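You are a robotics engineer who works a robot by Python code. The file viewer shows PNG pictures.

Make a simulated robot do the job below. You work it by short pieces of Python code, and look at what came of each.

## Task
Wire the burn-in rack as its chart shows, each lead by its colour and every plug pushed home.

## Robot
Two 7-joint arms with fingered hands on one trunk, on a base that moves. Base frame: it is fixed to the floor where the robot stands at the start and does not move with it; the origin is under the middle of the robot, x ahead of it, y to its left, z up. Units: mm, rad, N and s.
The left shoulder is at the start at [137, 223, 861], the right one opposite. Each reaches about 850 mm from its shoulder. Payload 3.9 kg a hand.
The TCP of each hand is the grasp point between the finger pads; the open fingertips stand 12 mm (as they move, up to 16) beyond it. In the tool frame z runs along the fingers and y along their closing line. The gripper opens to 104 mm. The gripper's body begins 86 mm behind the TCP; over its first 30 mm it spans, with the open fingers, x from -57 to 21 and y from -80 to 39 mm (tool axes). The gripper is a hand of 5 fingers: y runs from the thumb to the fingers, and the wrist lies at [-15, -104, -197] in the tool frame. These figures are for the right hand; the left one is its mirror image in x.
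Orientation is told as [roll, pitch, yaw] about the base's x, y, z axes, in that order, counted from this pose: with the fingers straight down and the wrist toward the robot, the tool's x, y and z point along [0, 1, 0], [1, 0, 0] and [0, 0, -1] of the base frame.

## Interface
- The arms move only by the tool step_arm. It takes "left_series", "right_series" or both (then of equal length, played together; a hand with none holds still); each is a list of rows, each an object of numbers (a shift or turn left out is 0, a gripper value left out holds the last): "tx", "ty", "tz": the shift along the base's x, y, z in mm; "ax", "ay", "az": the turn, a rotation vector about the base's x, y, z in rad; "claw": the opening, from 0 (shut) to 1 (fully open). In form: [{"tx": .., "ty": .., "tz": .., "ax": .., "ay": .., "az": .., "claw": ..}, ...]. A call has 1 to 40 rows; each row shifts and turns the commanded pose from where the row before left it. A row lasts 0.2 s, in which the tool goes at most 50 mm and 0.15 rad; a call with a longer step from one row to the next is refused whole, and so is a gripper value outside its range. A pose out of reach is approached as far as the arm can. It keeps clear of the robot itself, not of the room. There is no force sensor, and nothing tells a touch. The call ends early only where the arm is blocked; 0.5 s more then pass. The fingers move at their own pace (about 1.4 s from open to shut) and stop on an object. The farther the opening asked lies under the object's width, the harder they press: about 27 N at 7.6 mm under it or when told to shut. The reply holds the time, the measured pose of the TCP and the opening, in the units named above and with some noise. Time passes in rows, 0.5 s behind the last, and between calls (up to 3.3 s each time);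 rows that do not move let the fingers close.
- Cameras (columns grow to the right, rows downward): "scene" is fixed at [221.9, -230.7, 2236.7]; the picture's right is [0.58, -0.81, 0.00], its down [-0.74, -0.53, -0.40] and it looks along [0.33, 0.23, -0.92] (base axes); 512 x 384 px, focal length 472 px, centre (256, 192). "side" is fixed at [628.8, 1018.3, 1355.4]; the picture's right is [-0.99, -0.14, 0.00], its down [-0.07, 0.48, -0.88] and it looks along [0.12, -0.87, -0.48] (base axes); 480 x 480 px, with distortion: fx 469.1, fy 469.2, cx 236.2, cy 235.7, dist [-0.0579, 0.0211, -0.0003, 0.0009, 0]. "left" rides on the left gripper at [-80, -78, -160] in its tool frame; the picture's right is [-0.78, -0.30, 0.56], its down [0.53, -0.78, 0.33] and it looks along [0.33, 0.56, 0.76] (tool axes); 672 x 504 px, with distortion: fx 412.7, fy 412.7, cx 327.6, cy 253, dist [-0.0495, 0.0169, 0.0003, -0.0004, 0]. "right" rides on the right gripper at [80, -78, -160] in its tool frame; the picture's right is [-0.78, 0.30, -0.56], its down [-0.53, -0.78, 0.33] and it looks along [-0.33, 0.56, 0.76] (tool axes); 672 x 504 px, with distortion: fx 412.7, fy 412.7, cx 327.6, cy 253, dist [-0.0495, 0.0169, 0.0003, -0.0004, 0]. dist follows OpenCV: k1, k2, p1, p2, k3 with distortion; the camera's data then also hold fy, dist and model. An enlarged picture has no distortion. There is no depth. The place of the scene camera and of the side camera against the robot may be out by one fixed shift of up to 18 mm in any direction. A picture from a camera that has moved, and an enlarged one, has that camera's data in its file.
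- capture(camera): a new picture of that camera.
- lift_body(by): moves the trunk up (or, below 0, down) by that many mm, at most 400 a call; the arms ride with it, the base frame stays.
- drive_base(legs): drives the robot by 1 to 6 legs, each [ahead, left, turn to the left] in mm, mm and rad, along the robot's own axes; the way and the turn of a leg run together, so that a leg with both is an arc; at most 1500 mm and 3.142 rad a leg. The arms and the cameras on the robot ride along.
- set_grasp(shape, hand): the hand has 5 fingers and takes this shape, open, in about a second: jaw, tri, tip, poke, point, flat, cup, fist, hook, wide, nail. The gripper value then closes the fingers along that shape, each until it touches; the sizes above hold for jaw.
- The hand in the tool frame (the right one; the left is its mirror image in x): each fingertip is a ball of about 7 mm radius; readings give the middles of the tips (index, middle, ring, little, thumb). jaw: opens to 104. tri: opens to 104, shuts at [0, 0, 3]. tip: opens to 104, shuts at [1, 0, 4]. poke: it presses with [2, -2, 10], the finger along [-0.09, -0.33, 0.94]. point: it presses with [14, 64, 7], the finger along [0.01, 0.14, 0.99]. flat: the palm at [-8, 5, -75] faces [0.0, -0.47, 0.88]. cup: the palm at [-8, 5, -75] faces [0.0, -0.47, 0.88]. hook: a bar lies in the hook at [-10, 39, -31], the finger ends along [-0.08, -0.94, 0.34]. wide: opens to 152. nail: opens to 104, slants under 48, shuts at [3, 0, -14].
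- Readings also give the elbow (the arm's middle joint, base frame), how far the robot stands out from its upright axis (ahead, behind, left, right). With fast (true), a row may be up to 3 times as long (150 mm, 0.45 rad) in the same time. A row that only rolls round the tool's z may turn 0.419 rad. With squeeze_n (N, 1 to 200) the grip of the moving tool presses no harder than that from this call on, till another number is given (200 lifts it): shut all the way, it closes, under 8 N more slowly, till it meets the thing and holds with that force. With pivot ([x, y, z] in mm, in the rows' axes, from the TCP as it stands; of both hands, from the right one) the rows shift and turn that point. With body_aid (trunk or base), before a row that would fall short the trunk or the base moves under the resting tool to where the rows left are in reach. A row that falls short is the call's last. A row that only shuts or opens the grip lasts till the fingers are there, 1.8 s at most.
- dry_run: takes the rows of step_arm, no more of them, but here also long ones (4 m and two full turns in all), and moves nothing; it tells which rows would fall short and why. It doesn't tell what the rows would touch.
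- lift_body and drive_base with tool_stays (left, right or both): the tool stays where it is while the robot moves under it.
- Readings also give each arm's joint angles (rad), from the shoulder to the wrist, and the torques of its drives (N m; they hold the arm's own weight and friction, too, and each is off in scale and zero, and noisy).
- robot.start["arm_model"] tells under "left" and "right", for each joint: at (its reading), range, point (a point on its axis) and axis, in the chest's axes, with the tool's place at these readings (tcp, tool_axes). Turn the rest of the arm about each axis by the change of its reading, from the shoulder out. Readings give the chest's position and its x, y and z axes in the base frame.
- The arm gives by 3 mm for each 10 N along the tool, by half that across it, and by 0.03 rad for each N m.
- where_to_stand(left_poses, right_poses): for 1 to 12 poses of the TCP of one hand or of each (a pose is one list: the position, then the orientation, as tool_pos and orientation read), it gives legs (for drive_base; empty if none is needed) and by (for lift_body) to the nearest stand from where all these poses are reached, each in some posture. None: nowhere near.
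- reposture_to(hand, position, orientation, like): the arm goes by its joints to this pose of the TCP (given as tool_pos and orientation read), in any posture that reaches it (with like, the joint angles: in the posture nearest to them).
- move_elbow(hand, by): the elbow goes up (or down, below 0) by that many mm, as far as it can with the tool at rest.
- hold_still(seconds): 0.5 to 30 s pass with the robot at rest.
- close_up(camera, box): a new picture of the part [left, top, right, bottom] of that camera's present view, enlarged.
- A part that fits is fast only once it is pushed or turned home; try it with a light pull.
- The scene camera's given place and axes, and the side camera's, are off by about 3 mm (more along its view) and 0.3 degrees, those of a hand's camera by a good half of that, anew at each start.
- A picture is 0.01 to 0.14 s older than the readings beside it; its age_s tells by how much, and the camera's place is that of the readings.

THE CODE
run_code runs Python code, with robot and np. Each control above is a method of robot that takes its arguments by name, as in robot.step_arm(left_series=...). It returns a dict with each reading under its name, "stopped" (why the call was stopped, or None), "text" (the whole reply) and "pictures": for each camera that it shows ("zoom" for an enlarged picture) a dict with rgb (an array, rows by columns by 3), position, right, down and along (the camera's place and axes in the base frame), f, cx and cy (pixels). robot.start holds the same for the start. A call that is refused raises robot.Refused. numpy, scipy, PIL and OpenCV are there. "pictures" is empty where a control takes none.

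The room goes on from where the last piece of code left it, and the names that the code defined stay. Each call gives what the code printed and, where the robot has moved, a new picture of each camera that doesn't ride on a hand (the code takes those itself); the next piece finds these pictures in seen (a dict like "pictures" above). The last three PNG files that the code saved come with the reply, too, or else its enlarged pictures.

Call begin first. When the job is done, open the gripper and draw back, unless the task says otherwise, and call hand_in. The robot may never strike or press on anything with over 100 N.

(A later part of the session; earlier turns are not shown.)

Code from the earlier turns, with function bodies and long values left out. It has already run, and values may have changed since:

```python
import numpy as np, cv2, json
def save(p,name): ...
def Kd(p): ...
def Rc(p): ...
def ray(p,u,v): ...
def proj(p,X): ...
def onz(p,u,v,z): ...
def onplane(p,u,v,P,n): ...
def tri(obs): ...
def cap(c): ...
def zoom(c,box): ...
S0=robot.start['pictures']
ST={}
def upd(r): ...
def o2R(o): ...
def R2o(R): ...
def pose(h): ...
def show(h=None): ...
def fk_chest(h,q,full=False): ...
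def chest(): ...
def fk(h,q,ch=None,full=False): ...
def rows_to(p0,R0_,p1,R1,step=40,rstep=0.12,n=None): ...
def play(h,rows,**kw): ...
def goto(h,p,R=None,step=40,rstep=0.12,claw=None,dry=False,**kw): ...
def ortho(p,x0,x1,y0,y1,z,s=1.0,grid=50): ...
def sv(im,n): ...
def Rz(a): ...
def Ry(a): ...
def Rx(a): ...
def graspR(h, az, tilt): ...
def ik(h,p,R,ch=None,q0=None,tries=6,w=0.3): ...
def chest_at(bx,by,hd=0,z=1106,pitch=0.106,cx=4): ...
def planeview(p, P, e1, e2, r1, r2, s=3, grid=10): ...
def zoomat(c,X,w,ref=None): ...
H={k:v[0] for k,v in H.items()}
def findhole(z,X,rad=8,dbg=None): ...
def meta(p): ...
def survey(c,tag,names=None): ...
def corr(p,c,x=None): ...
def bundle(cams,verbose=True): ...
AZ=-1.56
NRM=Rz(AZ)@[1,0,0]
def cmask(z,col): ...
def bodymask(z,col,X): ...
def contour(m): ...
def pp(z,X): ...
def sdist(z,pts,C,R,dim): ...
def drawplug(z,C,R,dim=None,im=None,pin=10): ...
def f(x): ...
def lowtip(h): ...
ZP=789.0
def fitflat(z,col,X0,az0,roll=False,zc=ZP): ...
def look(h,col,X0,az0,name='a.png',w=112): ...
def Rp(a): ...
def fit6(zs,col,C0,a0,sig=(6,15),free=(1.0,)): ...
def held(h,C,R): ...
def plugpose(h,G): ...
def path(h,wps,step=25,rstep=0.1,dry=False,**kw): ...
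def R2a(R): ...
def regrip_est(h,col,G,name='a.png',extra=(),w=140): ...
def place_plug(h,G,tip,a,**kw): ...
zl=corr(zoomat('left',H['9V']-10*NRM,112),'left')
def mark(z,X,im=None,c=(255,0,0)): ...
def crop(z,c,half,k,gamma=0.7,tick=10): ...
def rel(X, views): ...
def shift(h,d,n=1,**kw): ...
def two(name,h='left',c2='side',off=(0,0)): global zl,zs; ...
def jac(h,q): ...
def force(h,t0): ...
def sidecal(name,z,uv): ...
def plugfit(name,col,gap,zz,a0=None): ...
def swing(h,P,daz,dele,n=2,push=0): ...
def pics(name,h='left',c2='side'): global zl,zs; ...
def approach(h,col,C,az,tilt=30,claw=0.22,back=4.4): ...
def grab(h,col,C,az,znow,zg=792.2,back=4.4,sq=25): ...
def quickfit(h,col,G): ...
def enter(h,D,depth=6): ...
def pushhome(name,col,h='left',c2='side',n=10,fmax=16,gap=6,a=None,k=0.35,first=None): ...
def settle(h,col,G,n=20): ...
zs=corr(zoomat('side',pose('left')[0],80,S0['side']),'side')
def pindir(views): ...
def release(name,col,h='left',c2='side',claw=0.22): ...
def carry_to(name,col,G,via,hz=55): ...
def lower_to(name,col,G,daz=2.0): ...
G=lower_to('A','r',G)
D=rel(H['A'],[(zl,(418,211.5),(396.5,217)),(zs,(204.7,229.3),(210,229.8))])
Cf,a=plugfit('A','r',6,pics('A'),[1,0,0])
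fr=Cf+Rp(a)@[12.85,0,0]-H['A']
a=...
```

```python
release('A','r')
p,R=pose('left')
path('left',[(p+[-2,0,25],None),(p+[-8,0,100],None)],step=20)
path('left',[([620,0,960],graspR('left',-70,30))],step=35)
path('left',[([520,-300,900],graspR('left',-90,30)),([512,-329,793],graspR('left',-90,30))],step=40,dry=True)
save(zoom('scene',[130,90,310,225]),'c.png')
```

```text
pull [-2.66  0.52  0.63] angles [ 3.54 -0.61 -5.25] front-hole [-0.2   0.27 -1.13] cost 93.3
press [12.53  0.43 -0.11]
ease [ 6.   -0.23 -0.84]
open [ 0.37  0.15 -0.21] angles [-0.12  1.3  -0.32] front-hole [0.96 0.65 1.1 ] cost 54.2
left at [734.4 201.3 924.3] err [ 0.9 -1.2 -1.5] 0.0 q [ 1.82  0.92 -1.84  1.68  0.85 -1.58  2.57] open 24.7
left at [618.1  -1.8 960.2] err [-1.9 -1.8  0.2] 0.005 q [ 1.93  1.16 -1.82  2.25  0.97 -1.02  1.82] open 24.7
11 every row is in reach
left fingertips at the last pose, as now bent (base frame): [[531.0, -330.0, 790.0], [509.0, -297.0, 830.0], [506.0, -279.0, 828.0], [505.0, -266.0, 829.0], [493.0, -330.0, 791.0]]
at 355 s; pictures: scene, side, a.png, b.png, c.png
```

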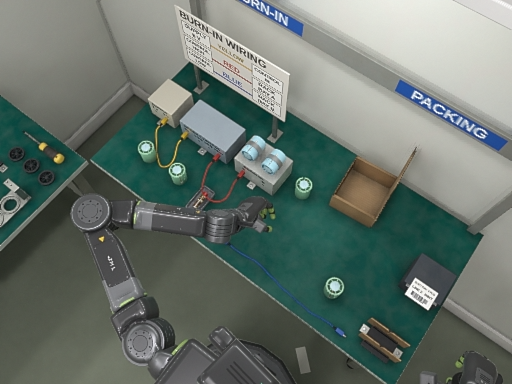

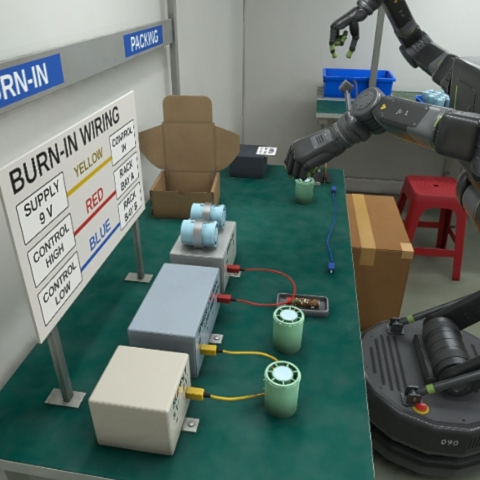

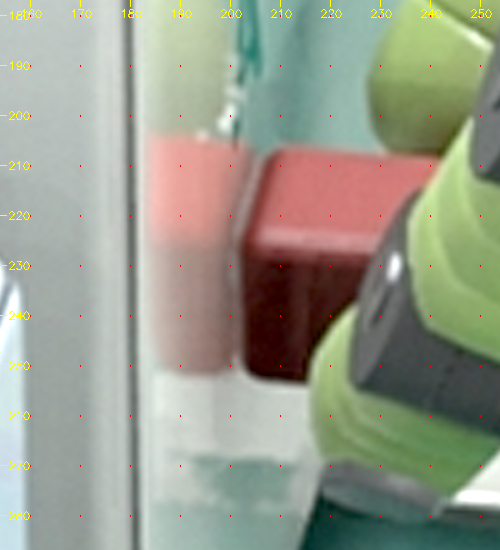

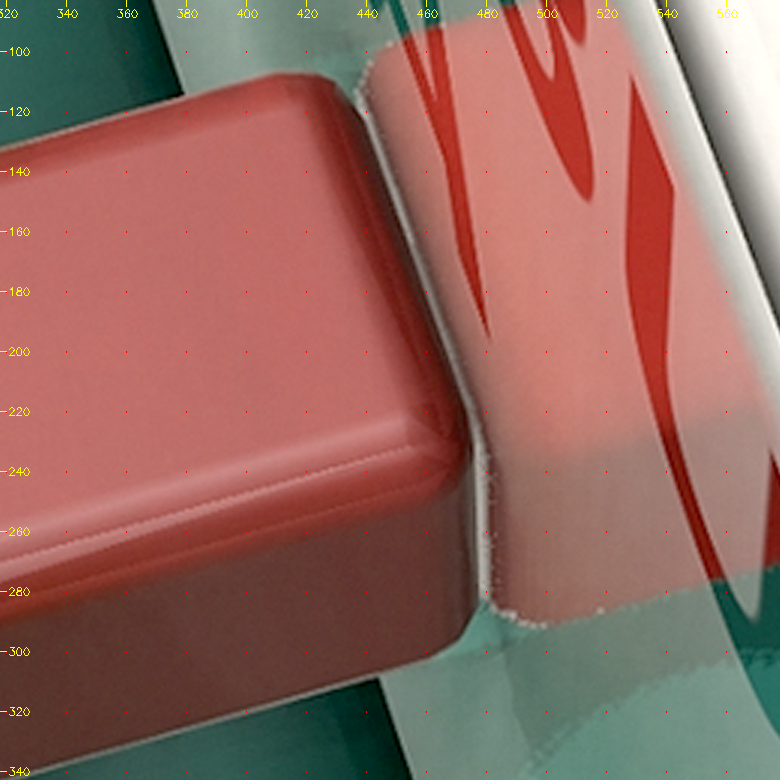

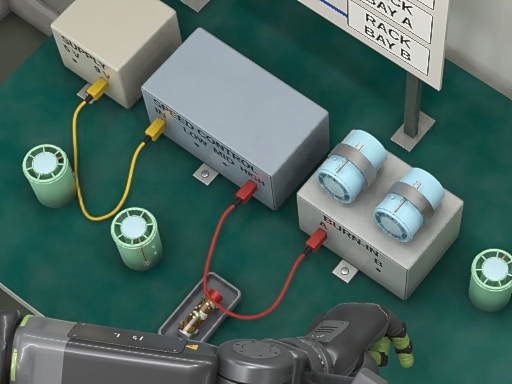

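```python
path('left',[([520,-280,910],graspR('left',-90,30))],step=35)
C,az=look('left','b',[512,-333,ZP],-90,'b.png')
save(cap('left'),'c.png')
C,az,zn=approach('left','b',C,az)
```

```text
left at [ 521.4 -279.8  909.6] err [ 1.4  0.2 -0.4] 0.006 q [ 1.75  0.33 -1.78  2.23  0.69 -1.25  2.3 ] open 24.7
plug [ 509.3  -331.74  789.  ] -93.3 res 0.12
left at [ 510.5 -311.7  851. ] [-0.523, -0.003, -0.059] err [0.05 0.08 0.  ] 0.003 q [ 1.63  0.23 -1.87  2.14  0.53 -1.21  2.32]
plug [ 510.33 -331.81  789.  ] -93.0 res 0.09
left at [ 510.5 -327.6  813.6] [-0.529, 0.005, -0.06] err [-0.06 -0.19  0.6 ] 0.011 q [ 1.54  0.18 -1.92  2.05  0.44 -1.18  2.34]
plug [ 509.22 -332.    789.  ] -93.3 res 0.1
left at [ 509.4 -327.1  802.3] [-0.522, -0.001, -0.051] err [-1.07  0.57  0.7 ] 0.006 q [ 1.51  0.17 -1.93  2.04  0.4  -1.2   2.35]
plug [ 509.08 -331.87  789.  ] -93.1 res 0.05
z est [789.  789.6 790.3]
at 360 s; pictures: scene, side, b.png, c.png, a.png
```

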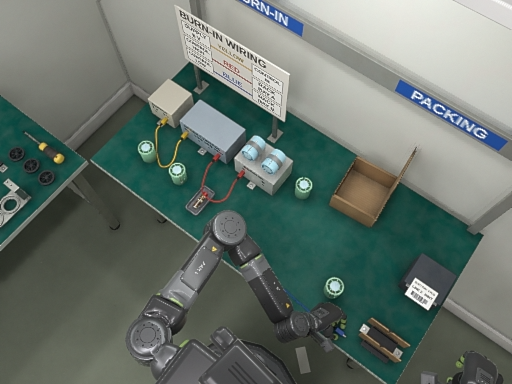

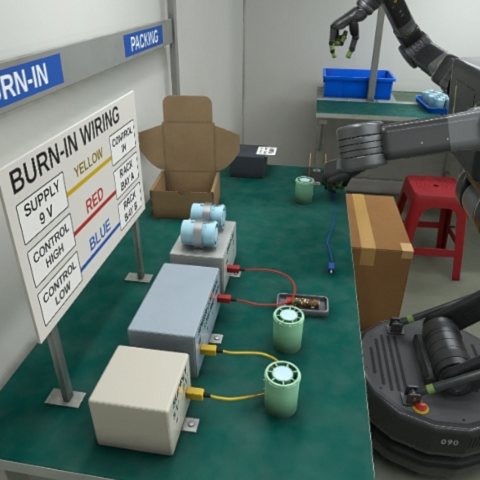

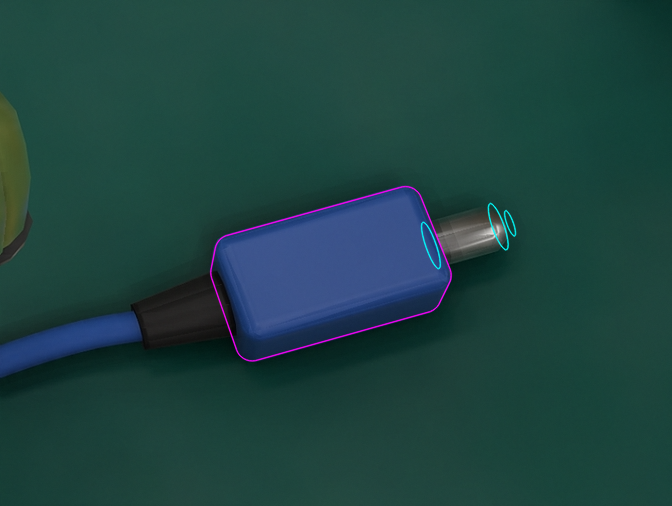

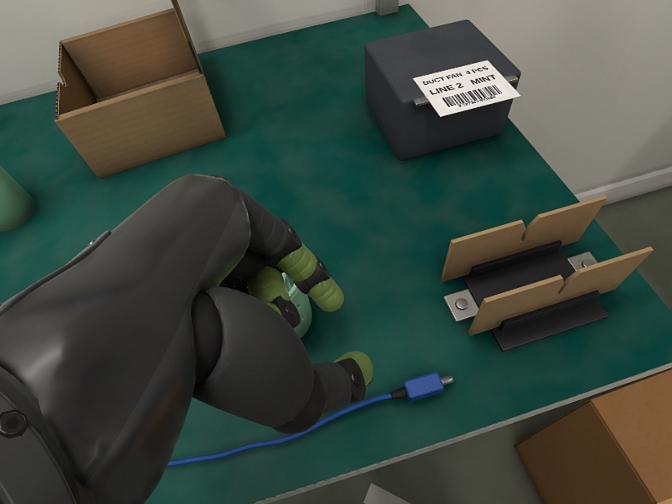

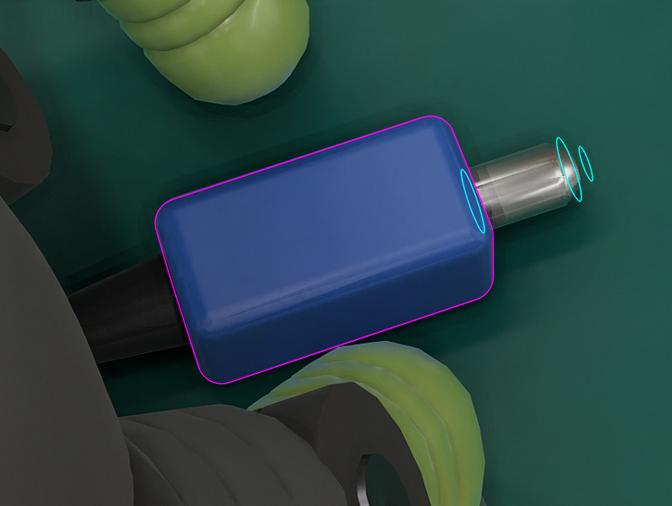

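```python
G=grab('left','b',C,az,zn,zg=792.2)
wps=[([515,-322,880],None),([550,-280,1000],graspR('left',-90,30)),([625,-200,1100],graspR('left',-80,30)),([690,-90,1200],graspR('left',-60,30)),([745,-25,1260],graspR('left',-35,30))]
r=path('left',wps,step=40,dry=True)
```

```text
[ 511.6 -328.5  792.4] [12.59, 0.1, 5.93, 2.28, -0.41, 0.0, -0.15] [789.2  790.33]
plug [ 509.69 -331.43  789.  ] -98.7 res 0.09
held [ 511.19 -330.27  812.25] [-93.77  -0.51  -2.51] in tool [-0.01 -0.6   4.8 ] cost 39.6 open 9.6
20 every row is in reach
left fingertips at the last pose, as now bent (base frame): [[754.0, -17.0, 1257.0], [714.0, -5.0, 1306.0], [698.0, 4.0, 1304.0], [687.0, 10.0, 1303.0], [741.0, -35.0, 1258.0]]
at 366 s; pictures: scene, side, a.png, b.png
```

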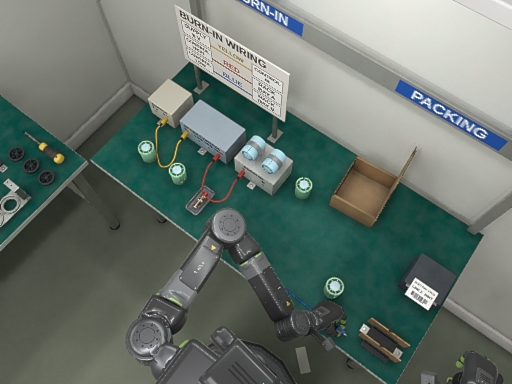

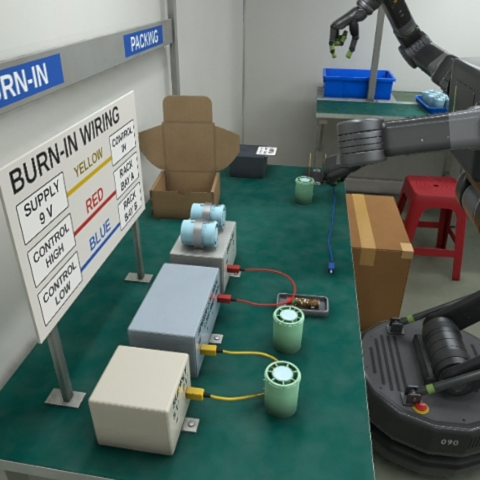

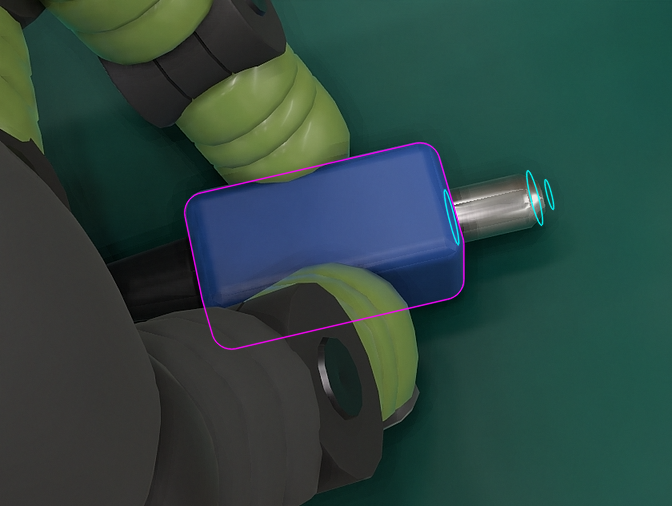

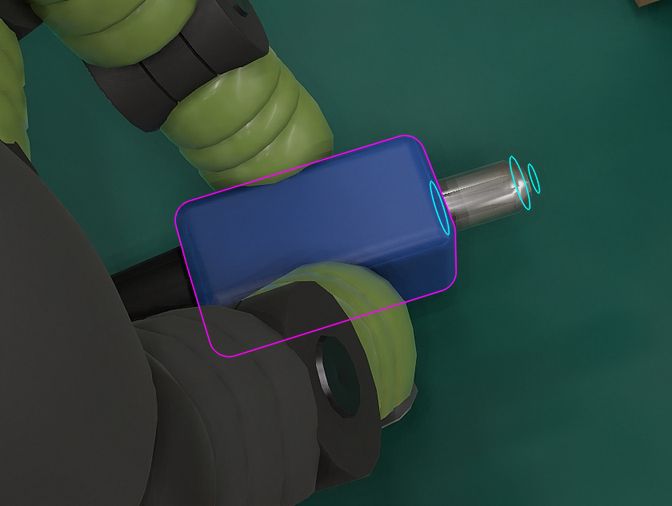

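```python
wps=[([515,-322,880],None),([550,-280,1000],graspR('left',-90,30)),([625,-200,1100],graspR('left',-80,30))]
path('left',wps,step=18)
path('left',[([690,-90,1180],graspR('left',-60,30)),([742,-35,1215],graspR('left',-35,30))],step=12,rstep=0.06)
path('left',[([742,-35,1262],None)],step=5)
upd(robot.hold_still(seconds=2))
G=regrip_est('left','b',G,'a.png')
save(zoom('side',[130,0,430,300]),'b.png')
```

```text
left at [ 624.1 -199.1 1101. ] err [-0.9  0.9  1. ] 0.003 q [ 2.08  0.56 -1.52  1.95  1.3  -1.26  1.85] open 9.7
left at [ 743.2  -36.2 1213.9] err [ 1.2 -1.2 -1.1] 0.006 q [ 2.27  0.5  -1.6   1.42  1.28 -1.65  1.96] open 11.2
left at [ 741.9  -34.3 1263.5] err [-0.1  0.7  1.5] 0.001 q [ 2.33  0.45 -1.58  1.28  1.31 -1.69  1.86] open 11.2
held [ 745.24  -38.66 1259.61] [-34.63   4.14  -0.32] in tool [-2.27 -1.69  5.42] cost 37.8 open 11.1
at 380 s; pictures: scene, side, a.png, b.png
```

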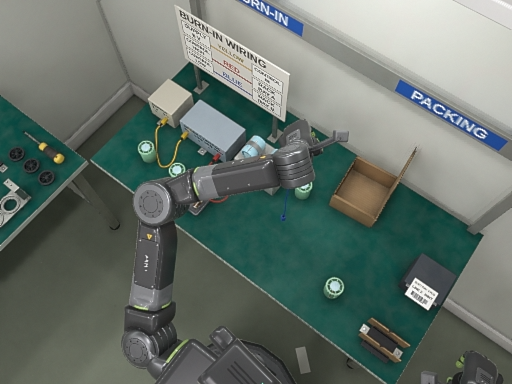

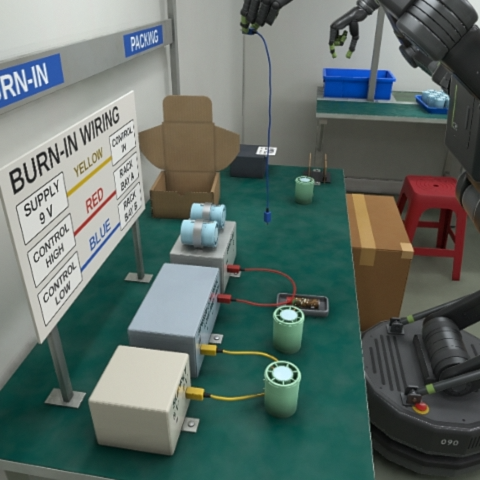

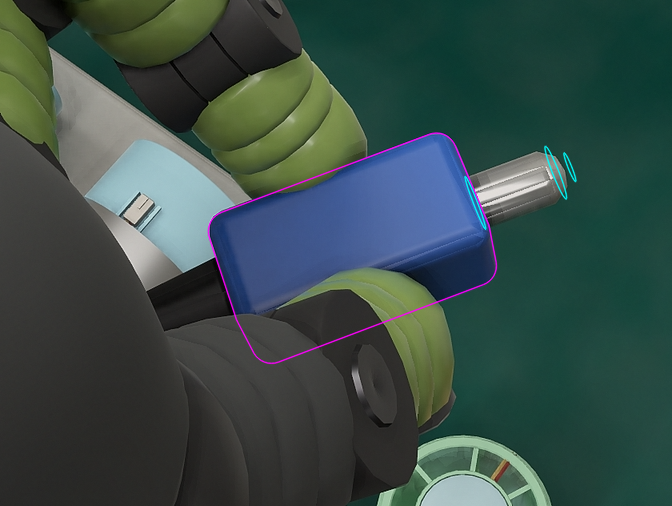

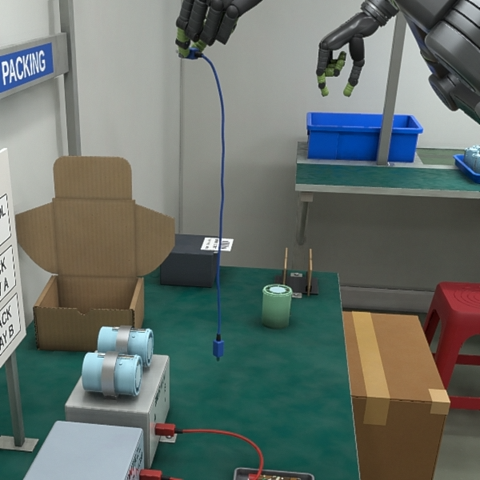

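```python
path('left',[([742,-42,1238],None),([742,0,1218],graspR('left',-30,30)),([742,100,1185],graspR('left',-20,30)),([740,200,1120],graspR('left',-10,30)),([736,290,1040],graspR('left',0,30))],step=15,rstep=0.06)
save(zoom('side',[150,110,410,370]),'c.png')
G=carry_to('LOW','b',G,[([730,360,950],graspR('left',2,30))],hz=60)
save(zoom('side',[150,180,370,400]),'b.png')
```

```text
left at [ 736.4  292.9 1039.2] err [ 0.4  2.9 -0.8] 0.007 q [ 2.05  1.04 -1.84  1.53  0.95 -1.53  2.2 ] open 11.2
[725.66 395.57 823.35] [-0.52  0.    1.61]
left at [726.6 392.1 883.2] err [ 0.94 -3.47 -0.15] 0.005 q [ 1.78  1.15 -1.94  1.37  0.84 -1.16  2.28] open 11.2
held [731.38 391.5  879.63] [ 3.64  1.29 -1.04] in tool [-2.4  -0.7   5.38] cost 90.2 open 11.1
at 392 s; pictures: scene, side, c.png, a.png, b.png
```

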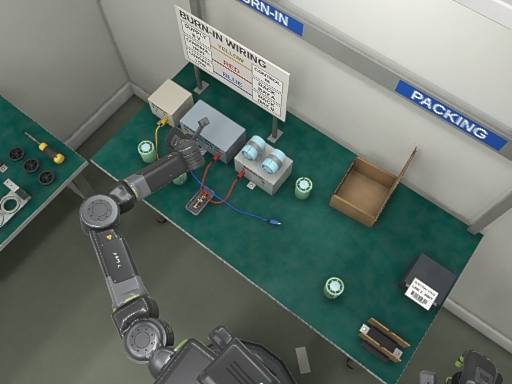

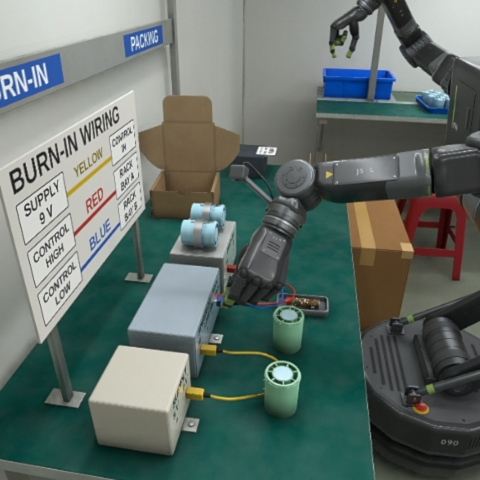

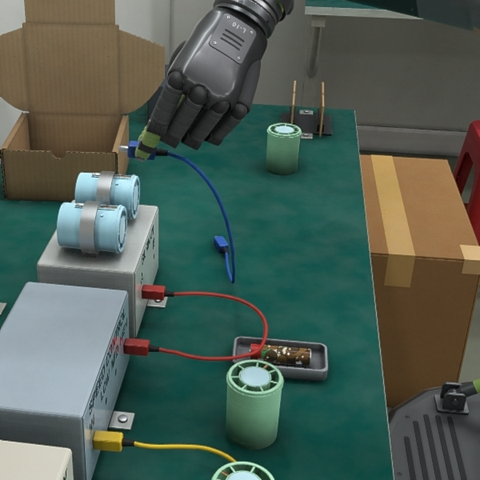

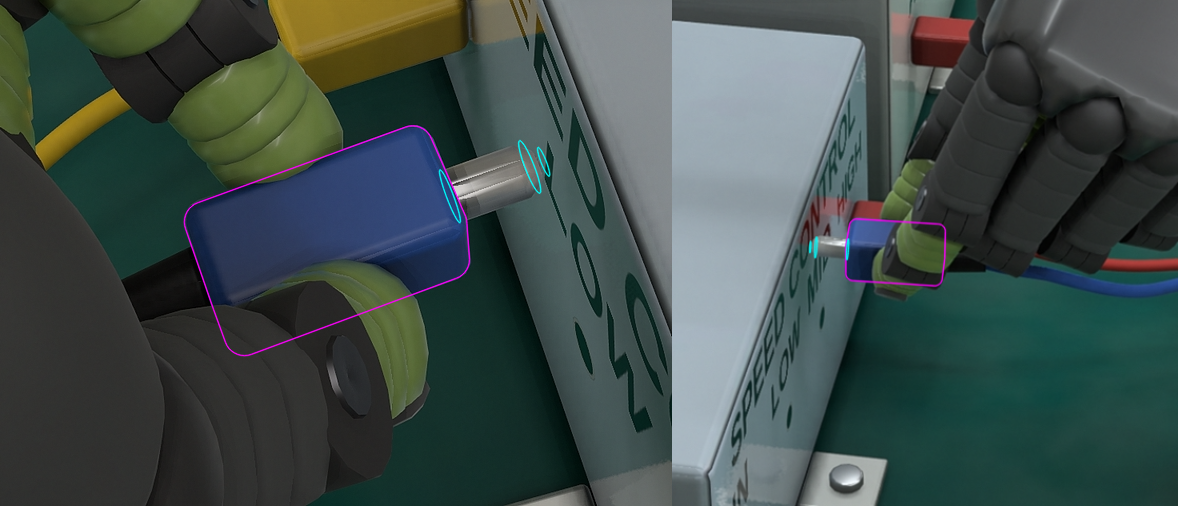

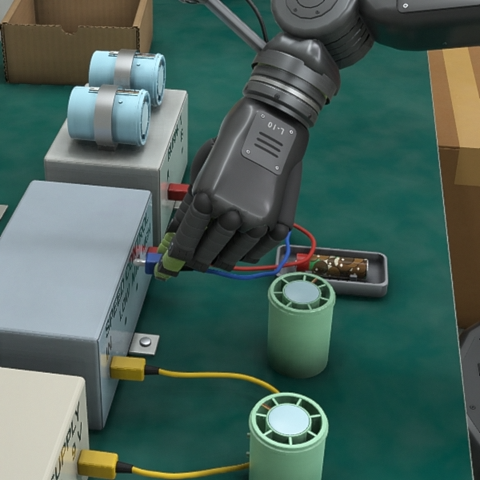

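```python
G=lower_to('LOW','b',G,daz=3.0)
```

```text
[729.21 393.51 823.73] [-0.5   0.    1.58]
left at [728.  393.7 823.3] err [-1.21  0.19 -0.43] 0.004 q [ 1.7   1.1  -2.01  1.3   0.82 -1.02  2.34] open 11.1
yaw hist [1.12 2.57 2.1  2.19 2.44] [ 2.44 -0.08 -1.22]
held [734.21 393.23 820.12] [ 2.46 -0.14 -1.37] in tool [-4.02 -0.21  5.97] cost 94.3 open 11.2
[727.8 393.4 823.4] [12.7, -0.19, 5.64, -0.62, -0.61, -0.13, -0.06] 11.2
at 398 s; pictures: scene, side, c.png, a.png, b.png
```

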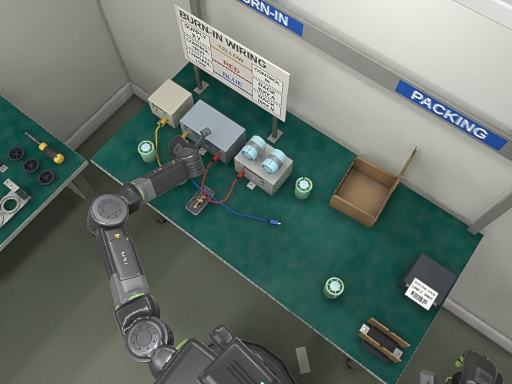

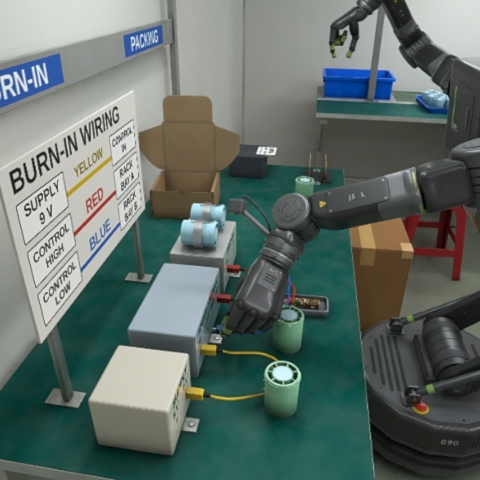

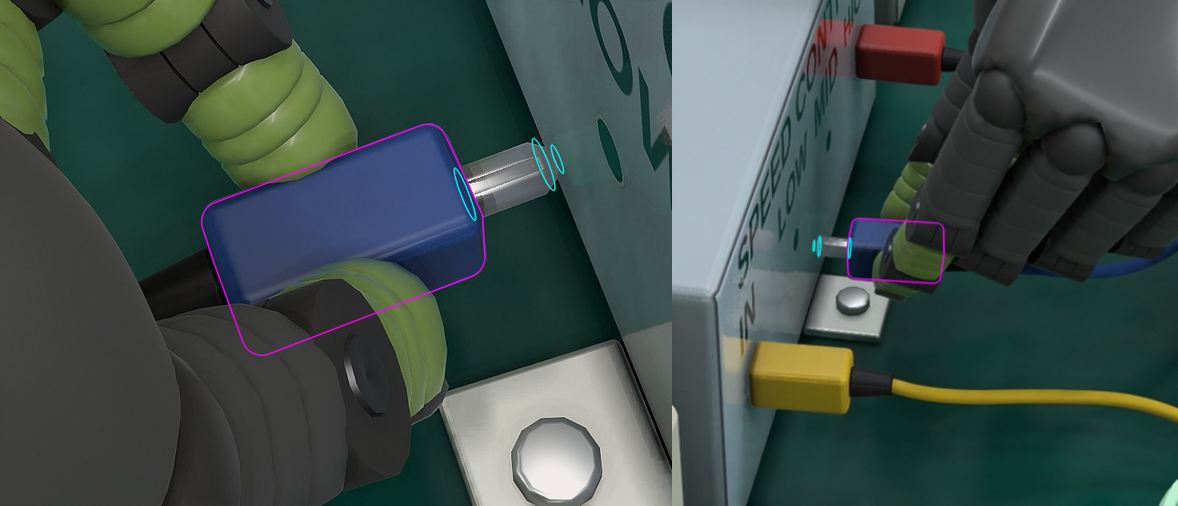

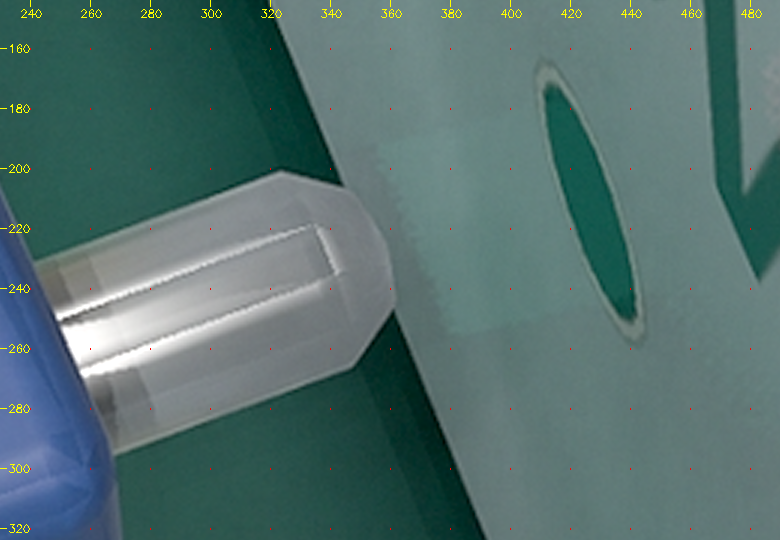

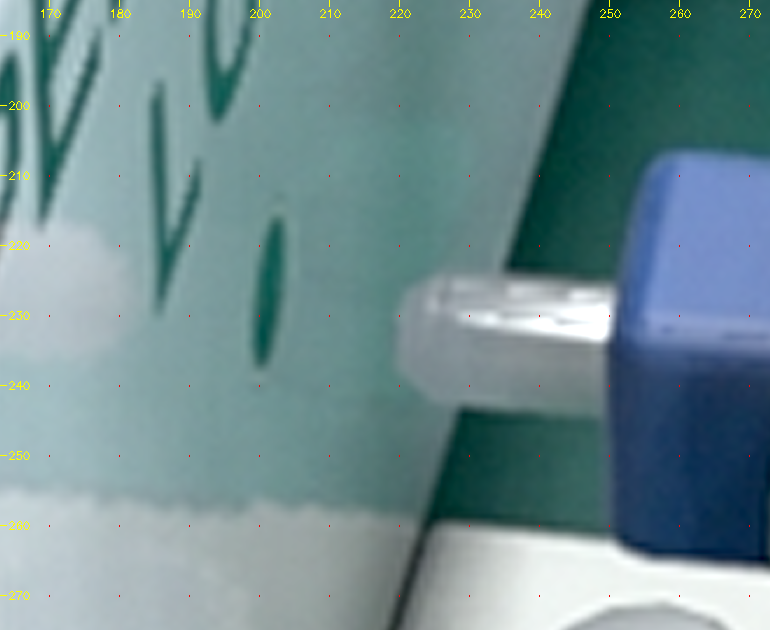

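```python
D=rel(H['LOW'],[(zl,(426.5,211),(353.5,226.5)),(zs,(201.4,226.6),(220.5,232.8))])
shift('left',D-2.3*NRM,2);upd(robot.hold_still(seconds=0.7))
two('LOW')
```

```text
hole-tip n,lat,z [ 5.86 -0.89  0.78] res 0.04
[732.9 393.1 824.9] [13.27, 0.47, 5.47, -0.75, -0.6, -0.16, -0.02] 11.2
at 399 s; pictures: scene, side, a.png, b.png
```

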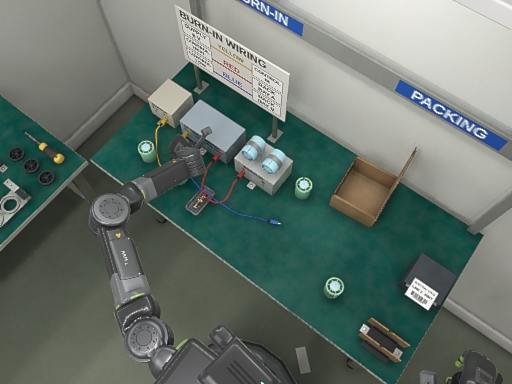

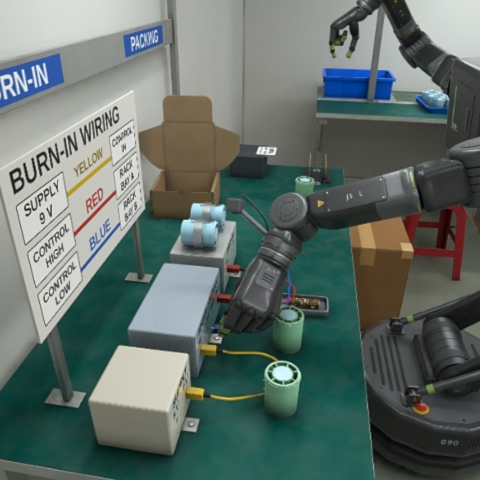

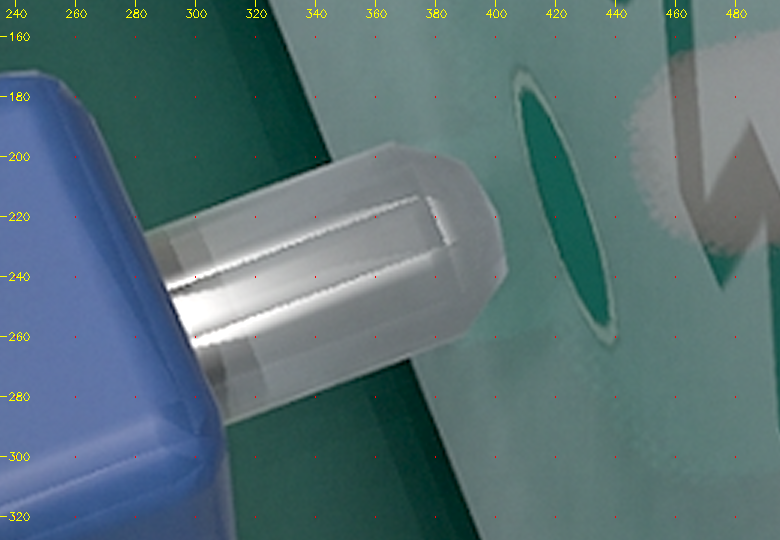

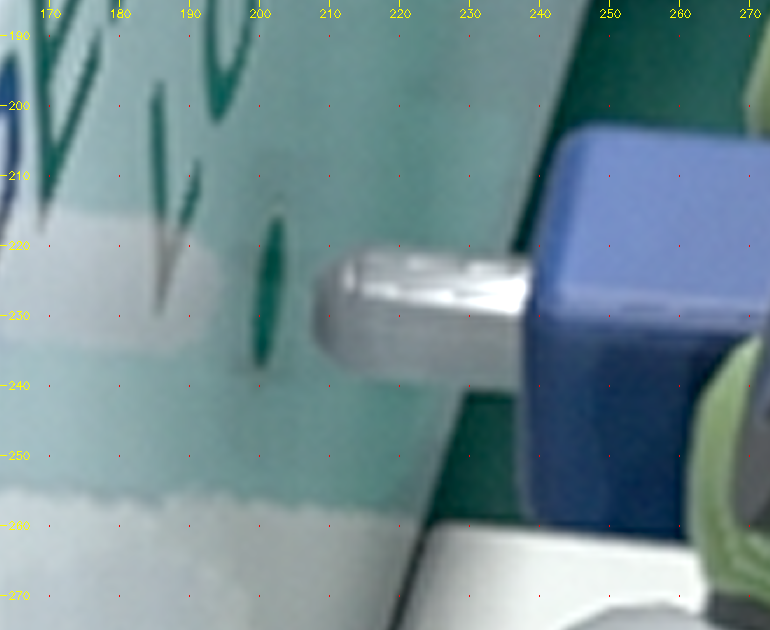

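```python
D=rel(H['LOW'],[(zl,(423.3,216.3),(396,220.5)),(zs,(201.4,226.6),(208.4,228.8))])
T0=np.array(ST['left_joint torques'])
enter('left',D)
Cf,a=plugfit('LOW','b',6,pics('LOW'),[1,0,0])
fr=Cf+Rp(a)@[12.85,0,0]-H['LOW']
if -fr@NRM<7.8: a=pushhome('LOW','b',a=a,fmax=14)
```

```text
hole-tip n,lat,z [ 2.16 -0.41  0.18] res 0.02
[737.8 393.4 826.9] [ 3.34  0.04 -0.23] [-0.3, 10.1, 3.0] [0.5, -12.0, 3.2]
angles [ 1.73 -1.04 -0.56] front-hole [-6.14 -0.07  0.57] cost 93.7
0 F [ 5.34  0.25 -1.2 ] angles [-1.22 -1.19  0.73] front-hole [-4.84  1.02  1.18] cost 89.0
1 F [ 6.87 -0.2  -1.  ] angles [-1.81  0.39  1.56] front-hole [-5.73  0.61 -0.02] cost 90.8
2 F [ 8.74  0.23 -1.17] angles [-1.45 -0.92  0.3 ] front-hole [-5.72  0.32  1.28] cost 90.2
3 F [10.16  0.32 -0.43] angles [-1.56  0.12  0.52] front-hole [-4.5  -0.33 -0.18] cost 92.9
4 F [10.34  1.25 -0.96] angles [-0.84 -0.62  1.23] front-hole [-0.45 -0.09  0.72] cost 84.9
5 F [13.1   1.82 -0.48] angles [ 0.25 -0.5   0.51] front-hole [0.09 0.76 1.01] cost 86.2
6 F [16.11  2.02 -1.67] angles [ 0.55 -1.18  0.15] front-hole [0.52 0.96 0.5 ] cost 103.8
total [ 1.72  1.32 14.  ]
at 405 s; pictures: scene, side, c.png, a.png, b.png
```

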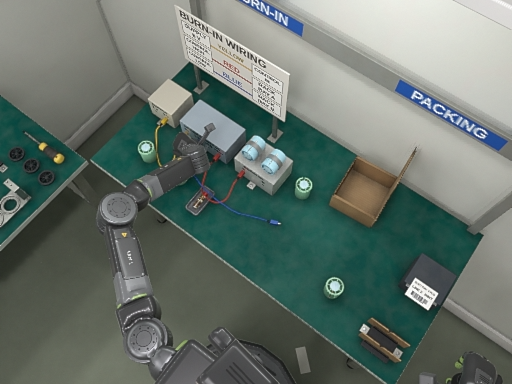

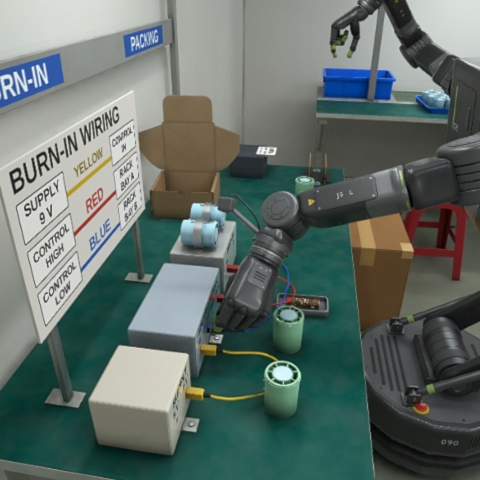

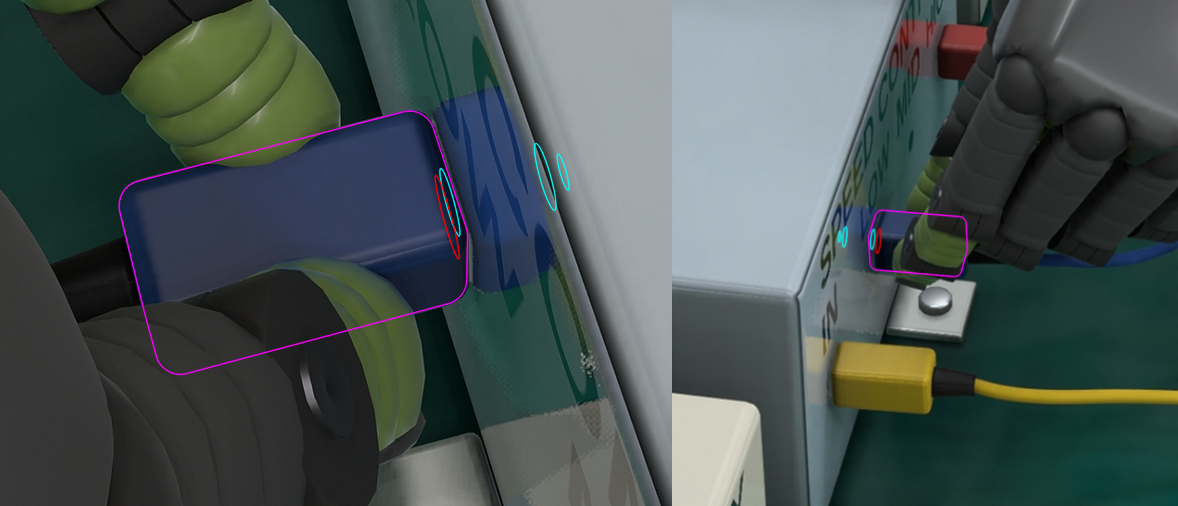

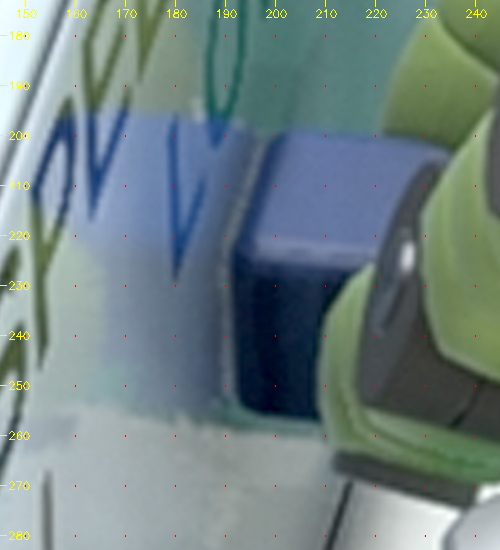

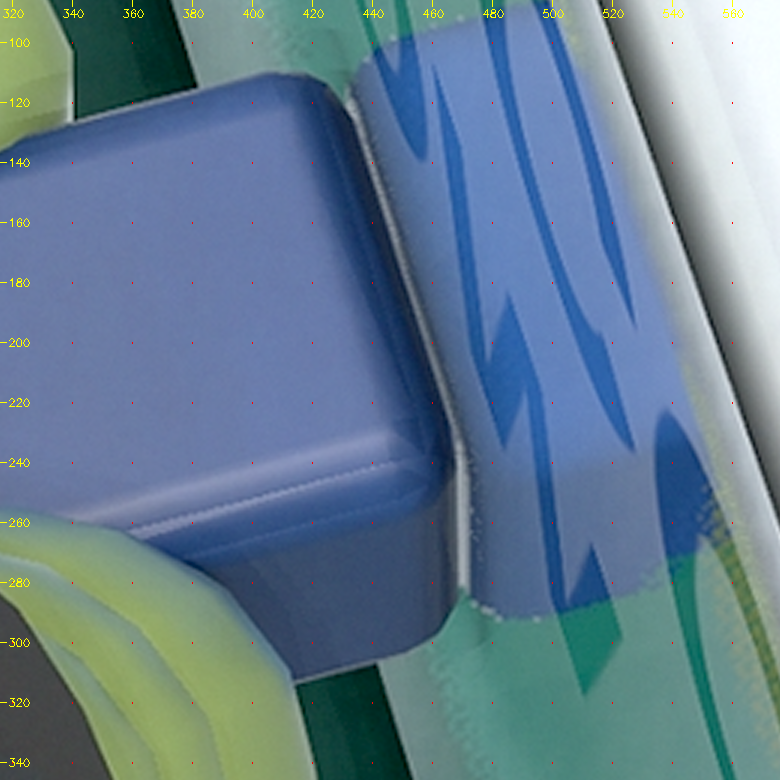

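```python
release('LOW','b')
p,R=pose('left')
path('left',[(p+[-2,0,25],None),(p+[-8,0,110],None),([690,250,950],graspR('left',-35,30)),([675,110,920],graspR('left',-70,30))],step=22)
r=upd(robot.drive_base(legs=[[0,-65,0]]));print(ST['robot x, y, heading'])
X=onz(cap('scene'),273,222,ZP)+[-7,-7,0];print(X)
goto('left',X+[-20,35,80],graspR('left',-70,30))
C,az=look('left','b',X,-70,'c.png')
```

```text
pull [-3.09 -1.07  0.87] angles [ 5.19 -0.06 -4.95] front-hole [ 0.1  -0.28  0.7 ] cost 84.1
press [12.58  2.1  -2.8 ]
ease [ 4.67 -0.03  0.1 ]
open [-0.11 -0.71  0.89] angles [ 0.02  0.63 -1.02] front-hole [-0.1  -0.44  0.53] cost 48.0
left at [675.2 107.4 918.6] err [ 0.2 -2.6 -1.4] 0.003 q [ 1.91  1.28 -1.95  1.93  1.13 -0.7   1.41] open 25.1
[136.5, -257.0, -0.001]
[677.63  24.99 789.  ]
left at [658.3  64.9 867.9] [-0.524, -0.001, 0.347] err [ 0.67  4.91 -1.1 ] 0.002 q [ 1.79  1.33 -1.97  1.93  1.01 -0.58  1.44]
plug [677.54  20.37 789.  ] -66.9 res 0.08
at 419 s; pictures: scene, side, a.png, b.png, c.png
```

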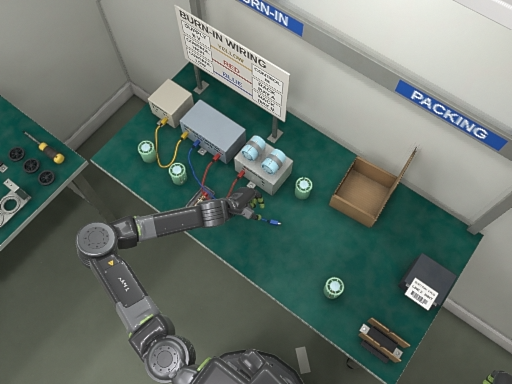

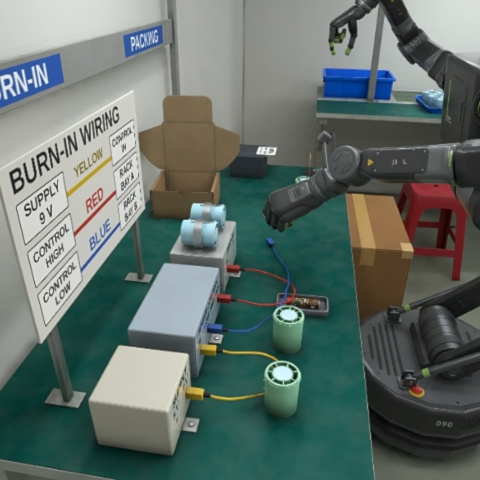

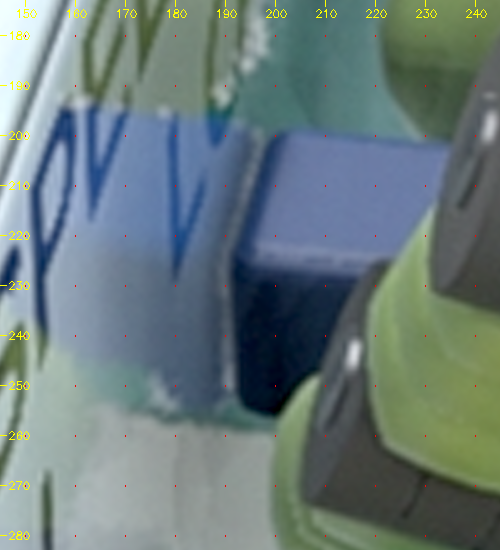

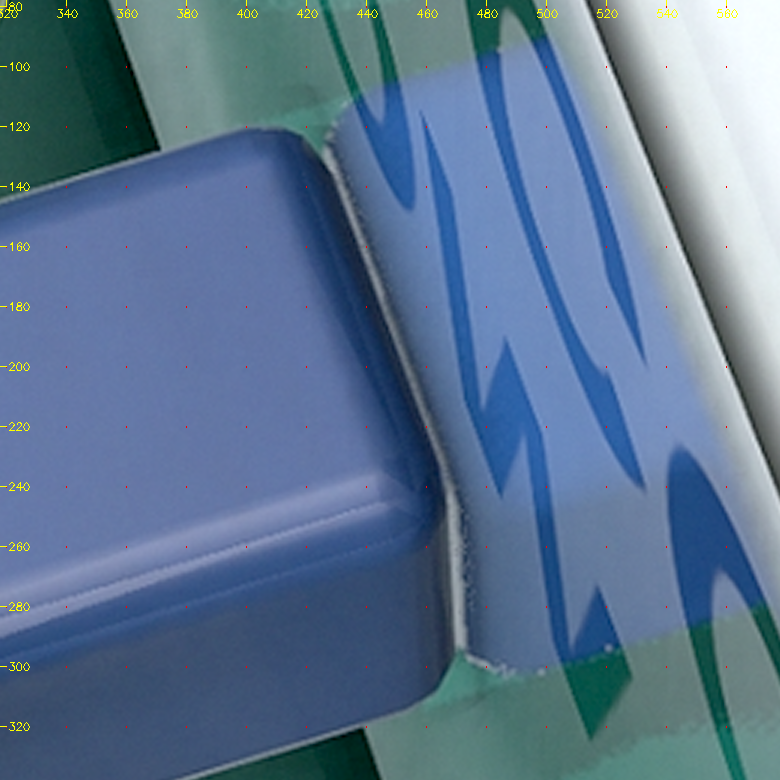

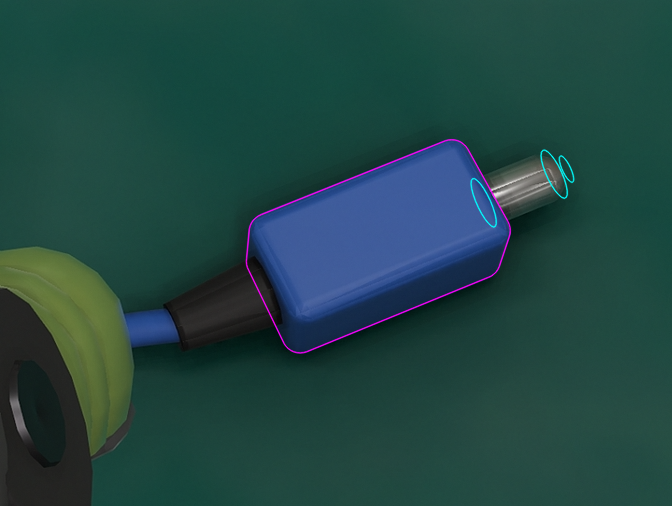

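```python
C,az,zn=approach('left','b',C,az)
G=grab('left','b',C,az,zn,zg=792.2)
G=carry_to('B','b',G,[([685,45,865],None),([708,85,882],graspR('left',-32,30))])
save(zoom('side',[150,150,370,370]),'c.png')
```

```text
left at [670.4  37.5 850.7] [-0.524, 0.001, 0.406] err [ 0.71 -1.27 -0.3 ] 0.003 q [ 1.71  1.24 -1.94  1.94  0.81 -0.64  1.7 ]
plug [677.41  20.31 789.  ] -66.9 res 0.13
left at [676.3  22.7 812.4] [-0.524, 0.001, 0.404] err [ 0.62 -1.65 -0.3 ] 0.001 q [ 1.61  1.17 -1.94  1.89  0.65 -0.6   1.85]
plug [676.94  19.73 789.  ] -67.1 res 0.08
left at [674.5  24.  801.3] [-0.524, 0.001, 0.404] err [-1.64 -0.17  0.9 ] 0.004 q [ 1.57  1.16 -1.93  1.87  0.6  -0.58  1.88]
plug [678.03  20.23 789.  ] -67.1 res 0.07
z est [788.7 788.4 789.3]
[677.2  25.3 792.4] [9.22, 0.56, 5.2, 0.83, -0.14, 0.23, -0.14] [789.11 789.81]
plug [677.52  19.7  789.  ] -67.2 res 0.13
held [677.07  19.45 810.55] [-69.95   0.6    0.24] in tool [-2.01 -0.99  5.14] cost 42.1 open 6.1
[718.5  121.9  824.64] [-0.52  0.    1.61]
left at [720.9 122.8 881.2] err [2.4  0.9  1.56] 0.007 q [ 1.73  0.9  -1.85  1.71  0.8  -1.58  2.69] open 7.5
held [725.07 122.31 876.83] [ 0.23 -0.39  0.89] in tool [-1.63 -0.68  5.65] cost 76.2 open 6.8
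at 434 s; pictures: scene, side, b.png, a.png, c.png
```

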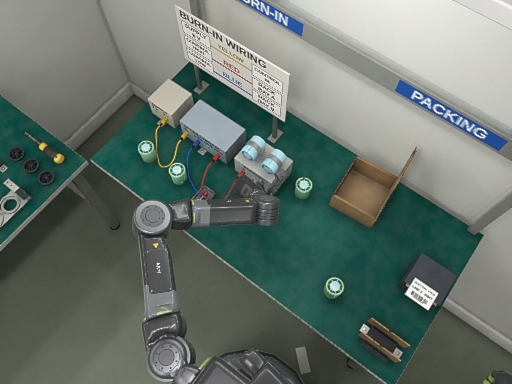

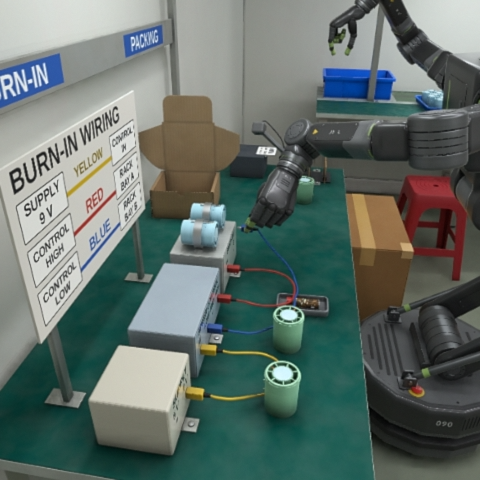

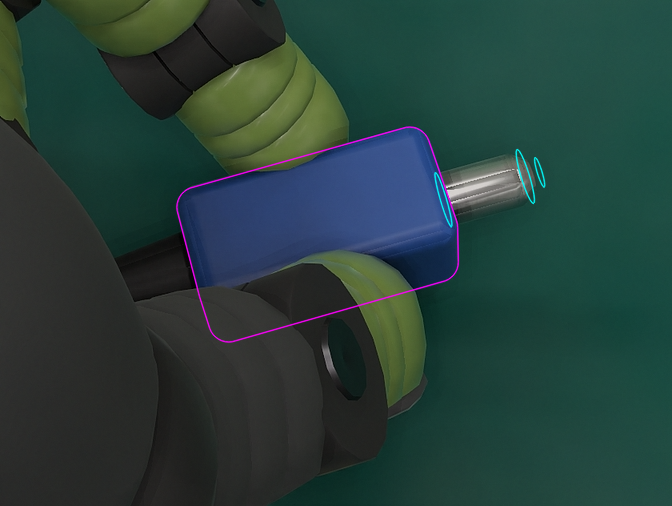

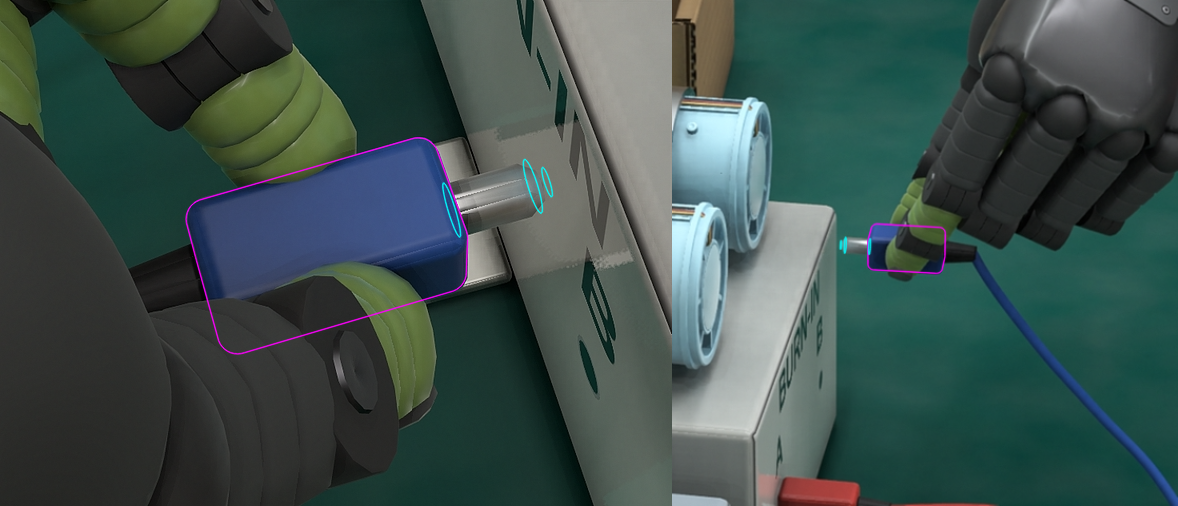

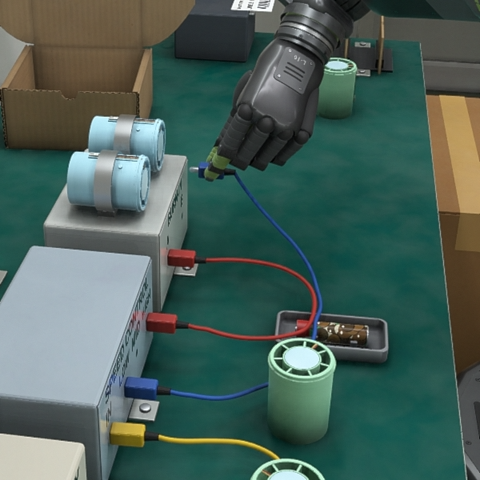

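```python
G=lower_to('B','b',G,daz=2.0)
```

```text
[722.01 120.7  825.59] [-0.54 -0.    1.61]
left at [722.2 120.8 826.1] err [0.19 0.1  0.51] 0.006 q [ 1.61  0.87 -1.88  1.65  0.72 -1.5   2.77] open 6.8
yaw hist [1.05 1.05 3.46 4.23 3.98 3.62 3.61 1.27 1.29 2.05 2.05 2.08 7.44 6.63 5.33 3.43 3.19 3.43 3.3 ] [ 3.3   1.54 -0.13]
held [727.21 121.32 821.48] [ 3.66  0.7  -1.02] in tool [-1.95  0.43  6.54] cost 82.4 open 6.7
[722.2 120.7 826.1] [14.11, 0.76, 5.71, 0.67, -0.68, -0.44, -0.03] 6.7
at 452 s; pictures: scene, side, c.png, a.png, b.png
```

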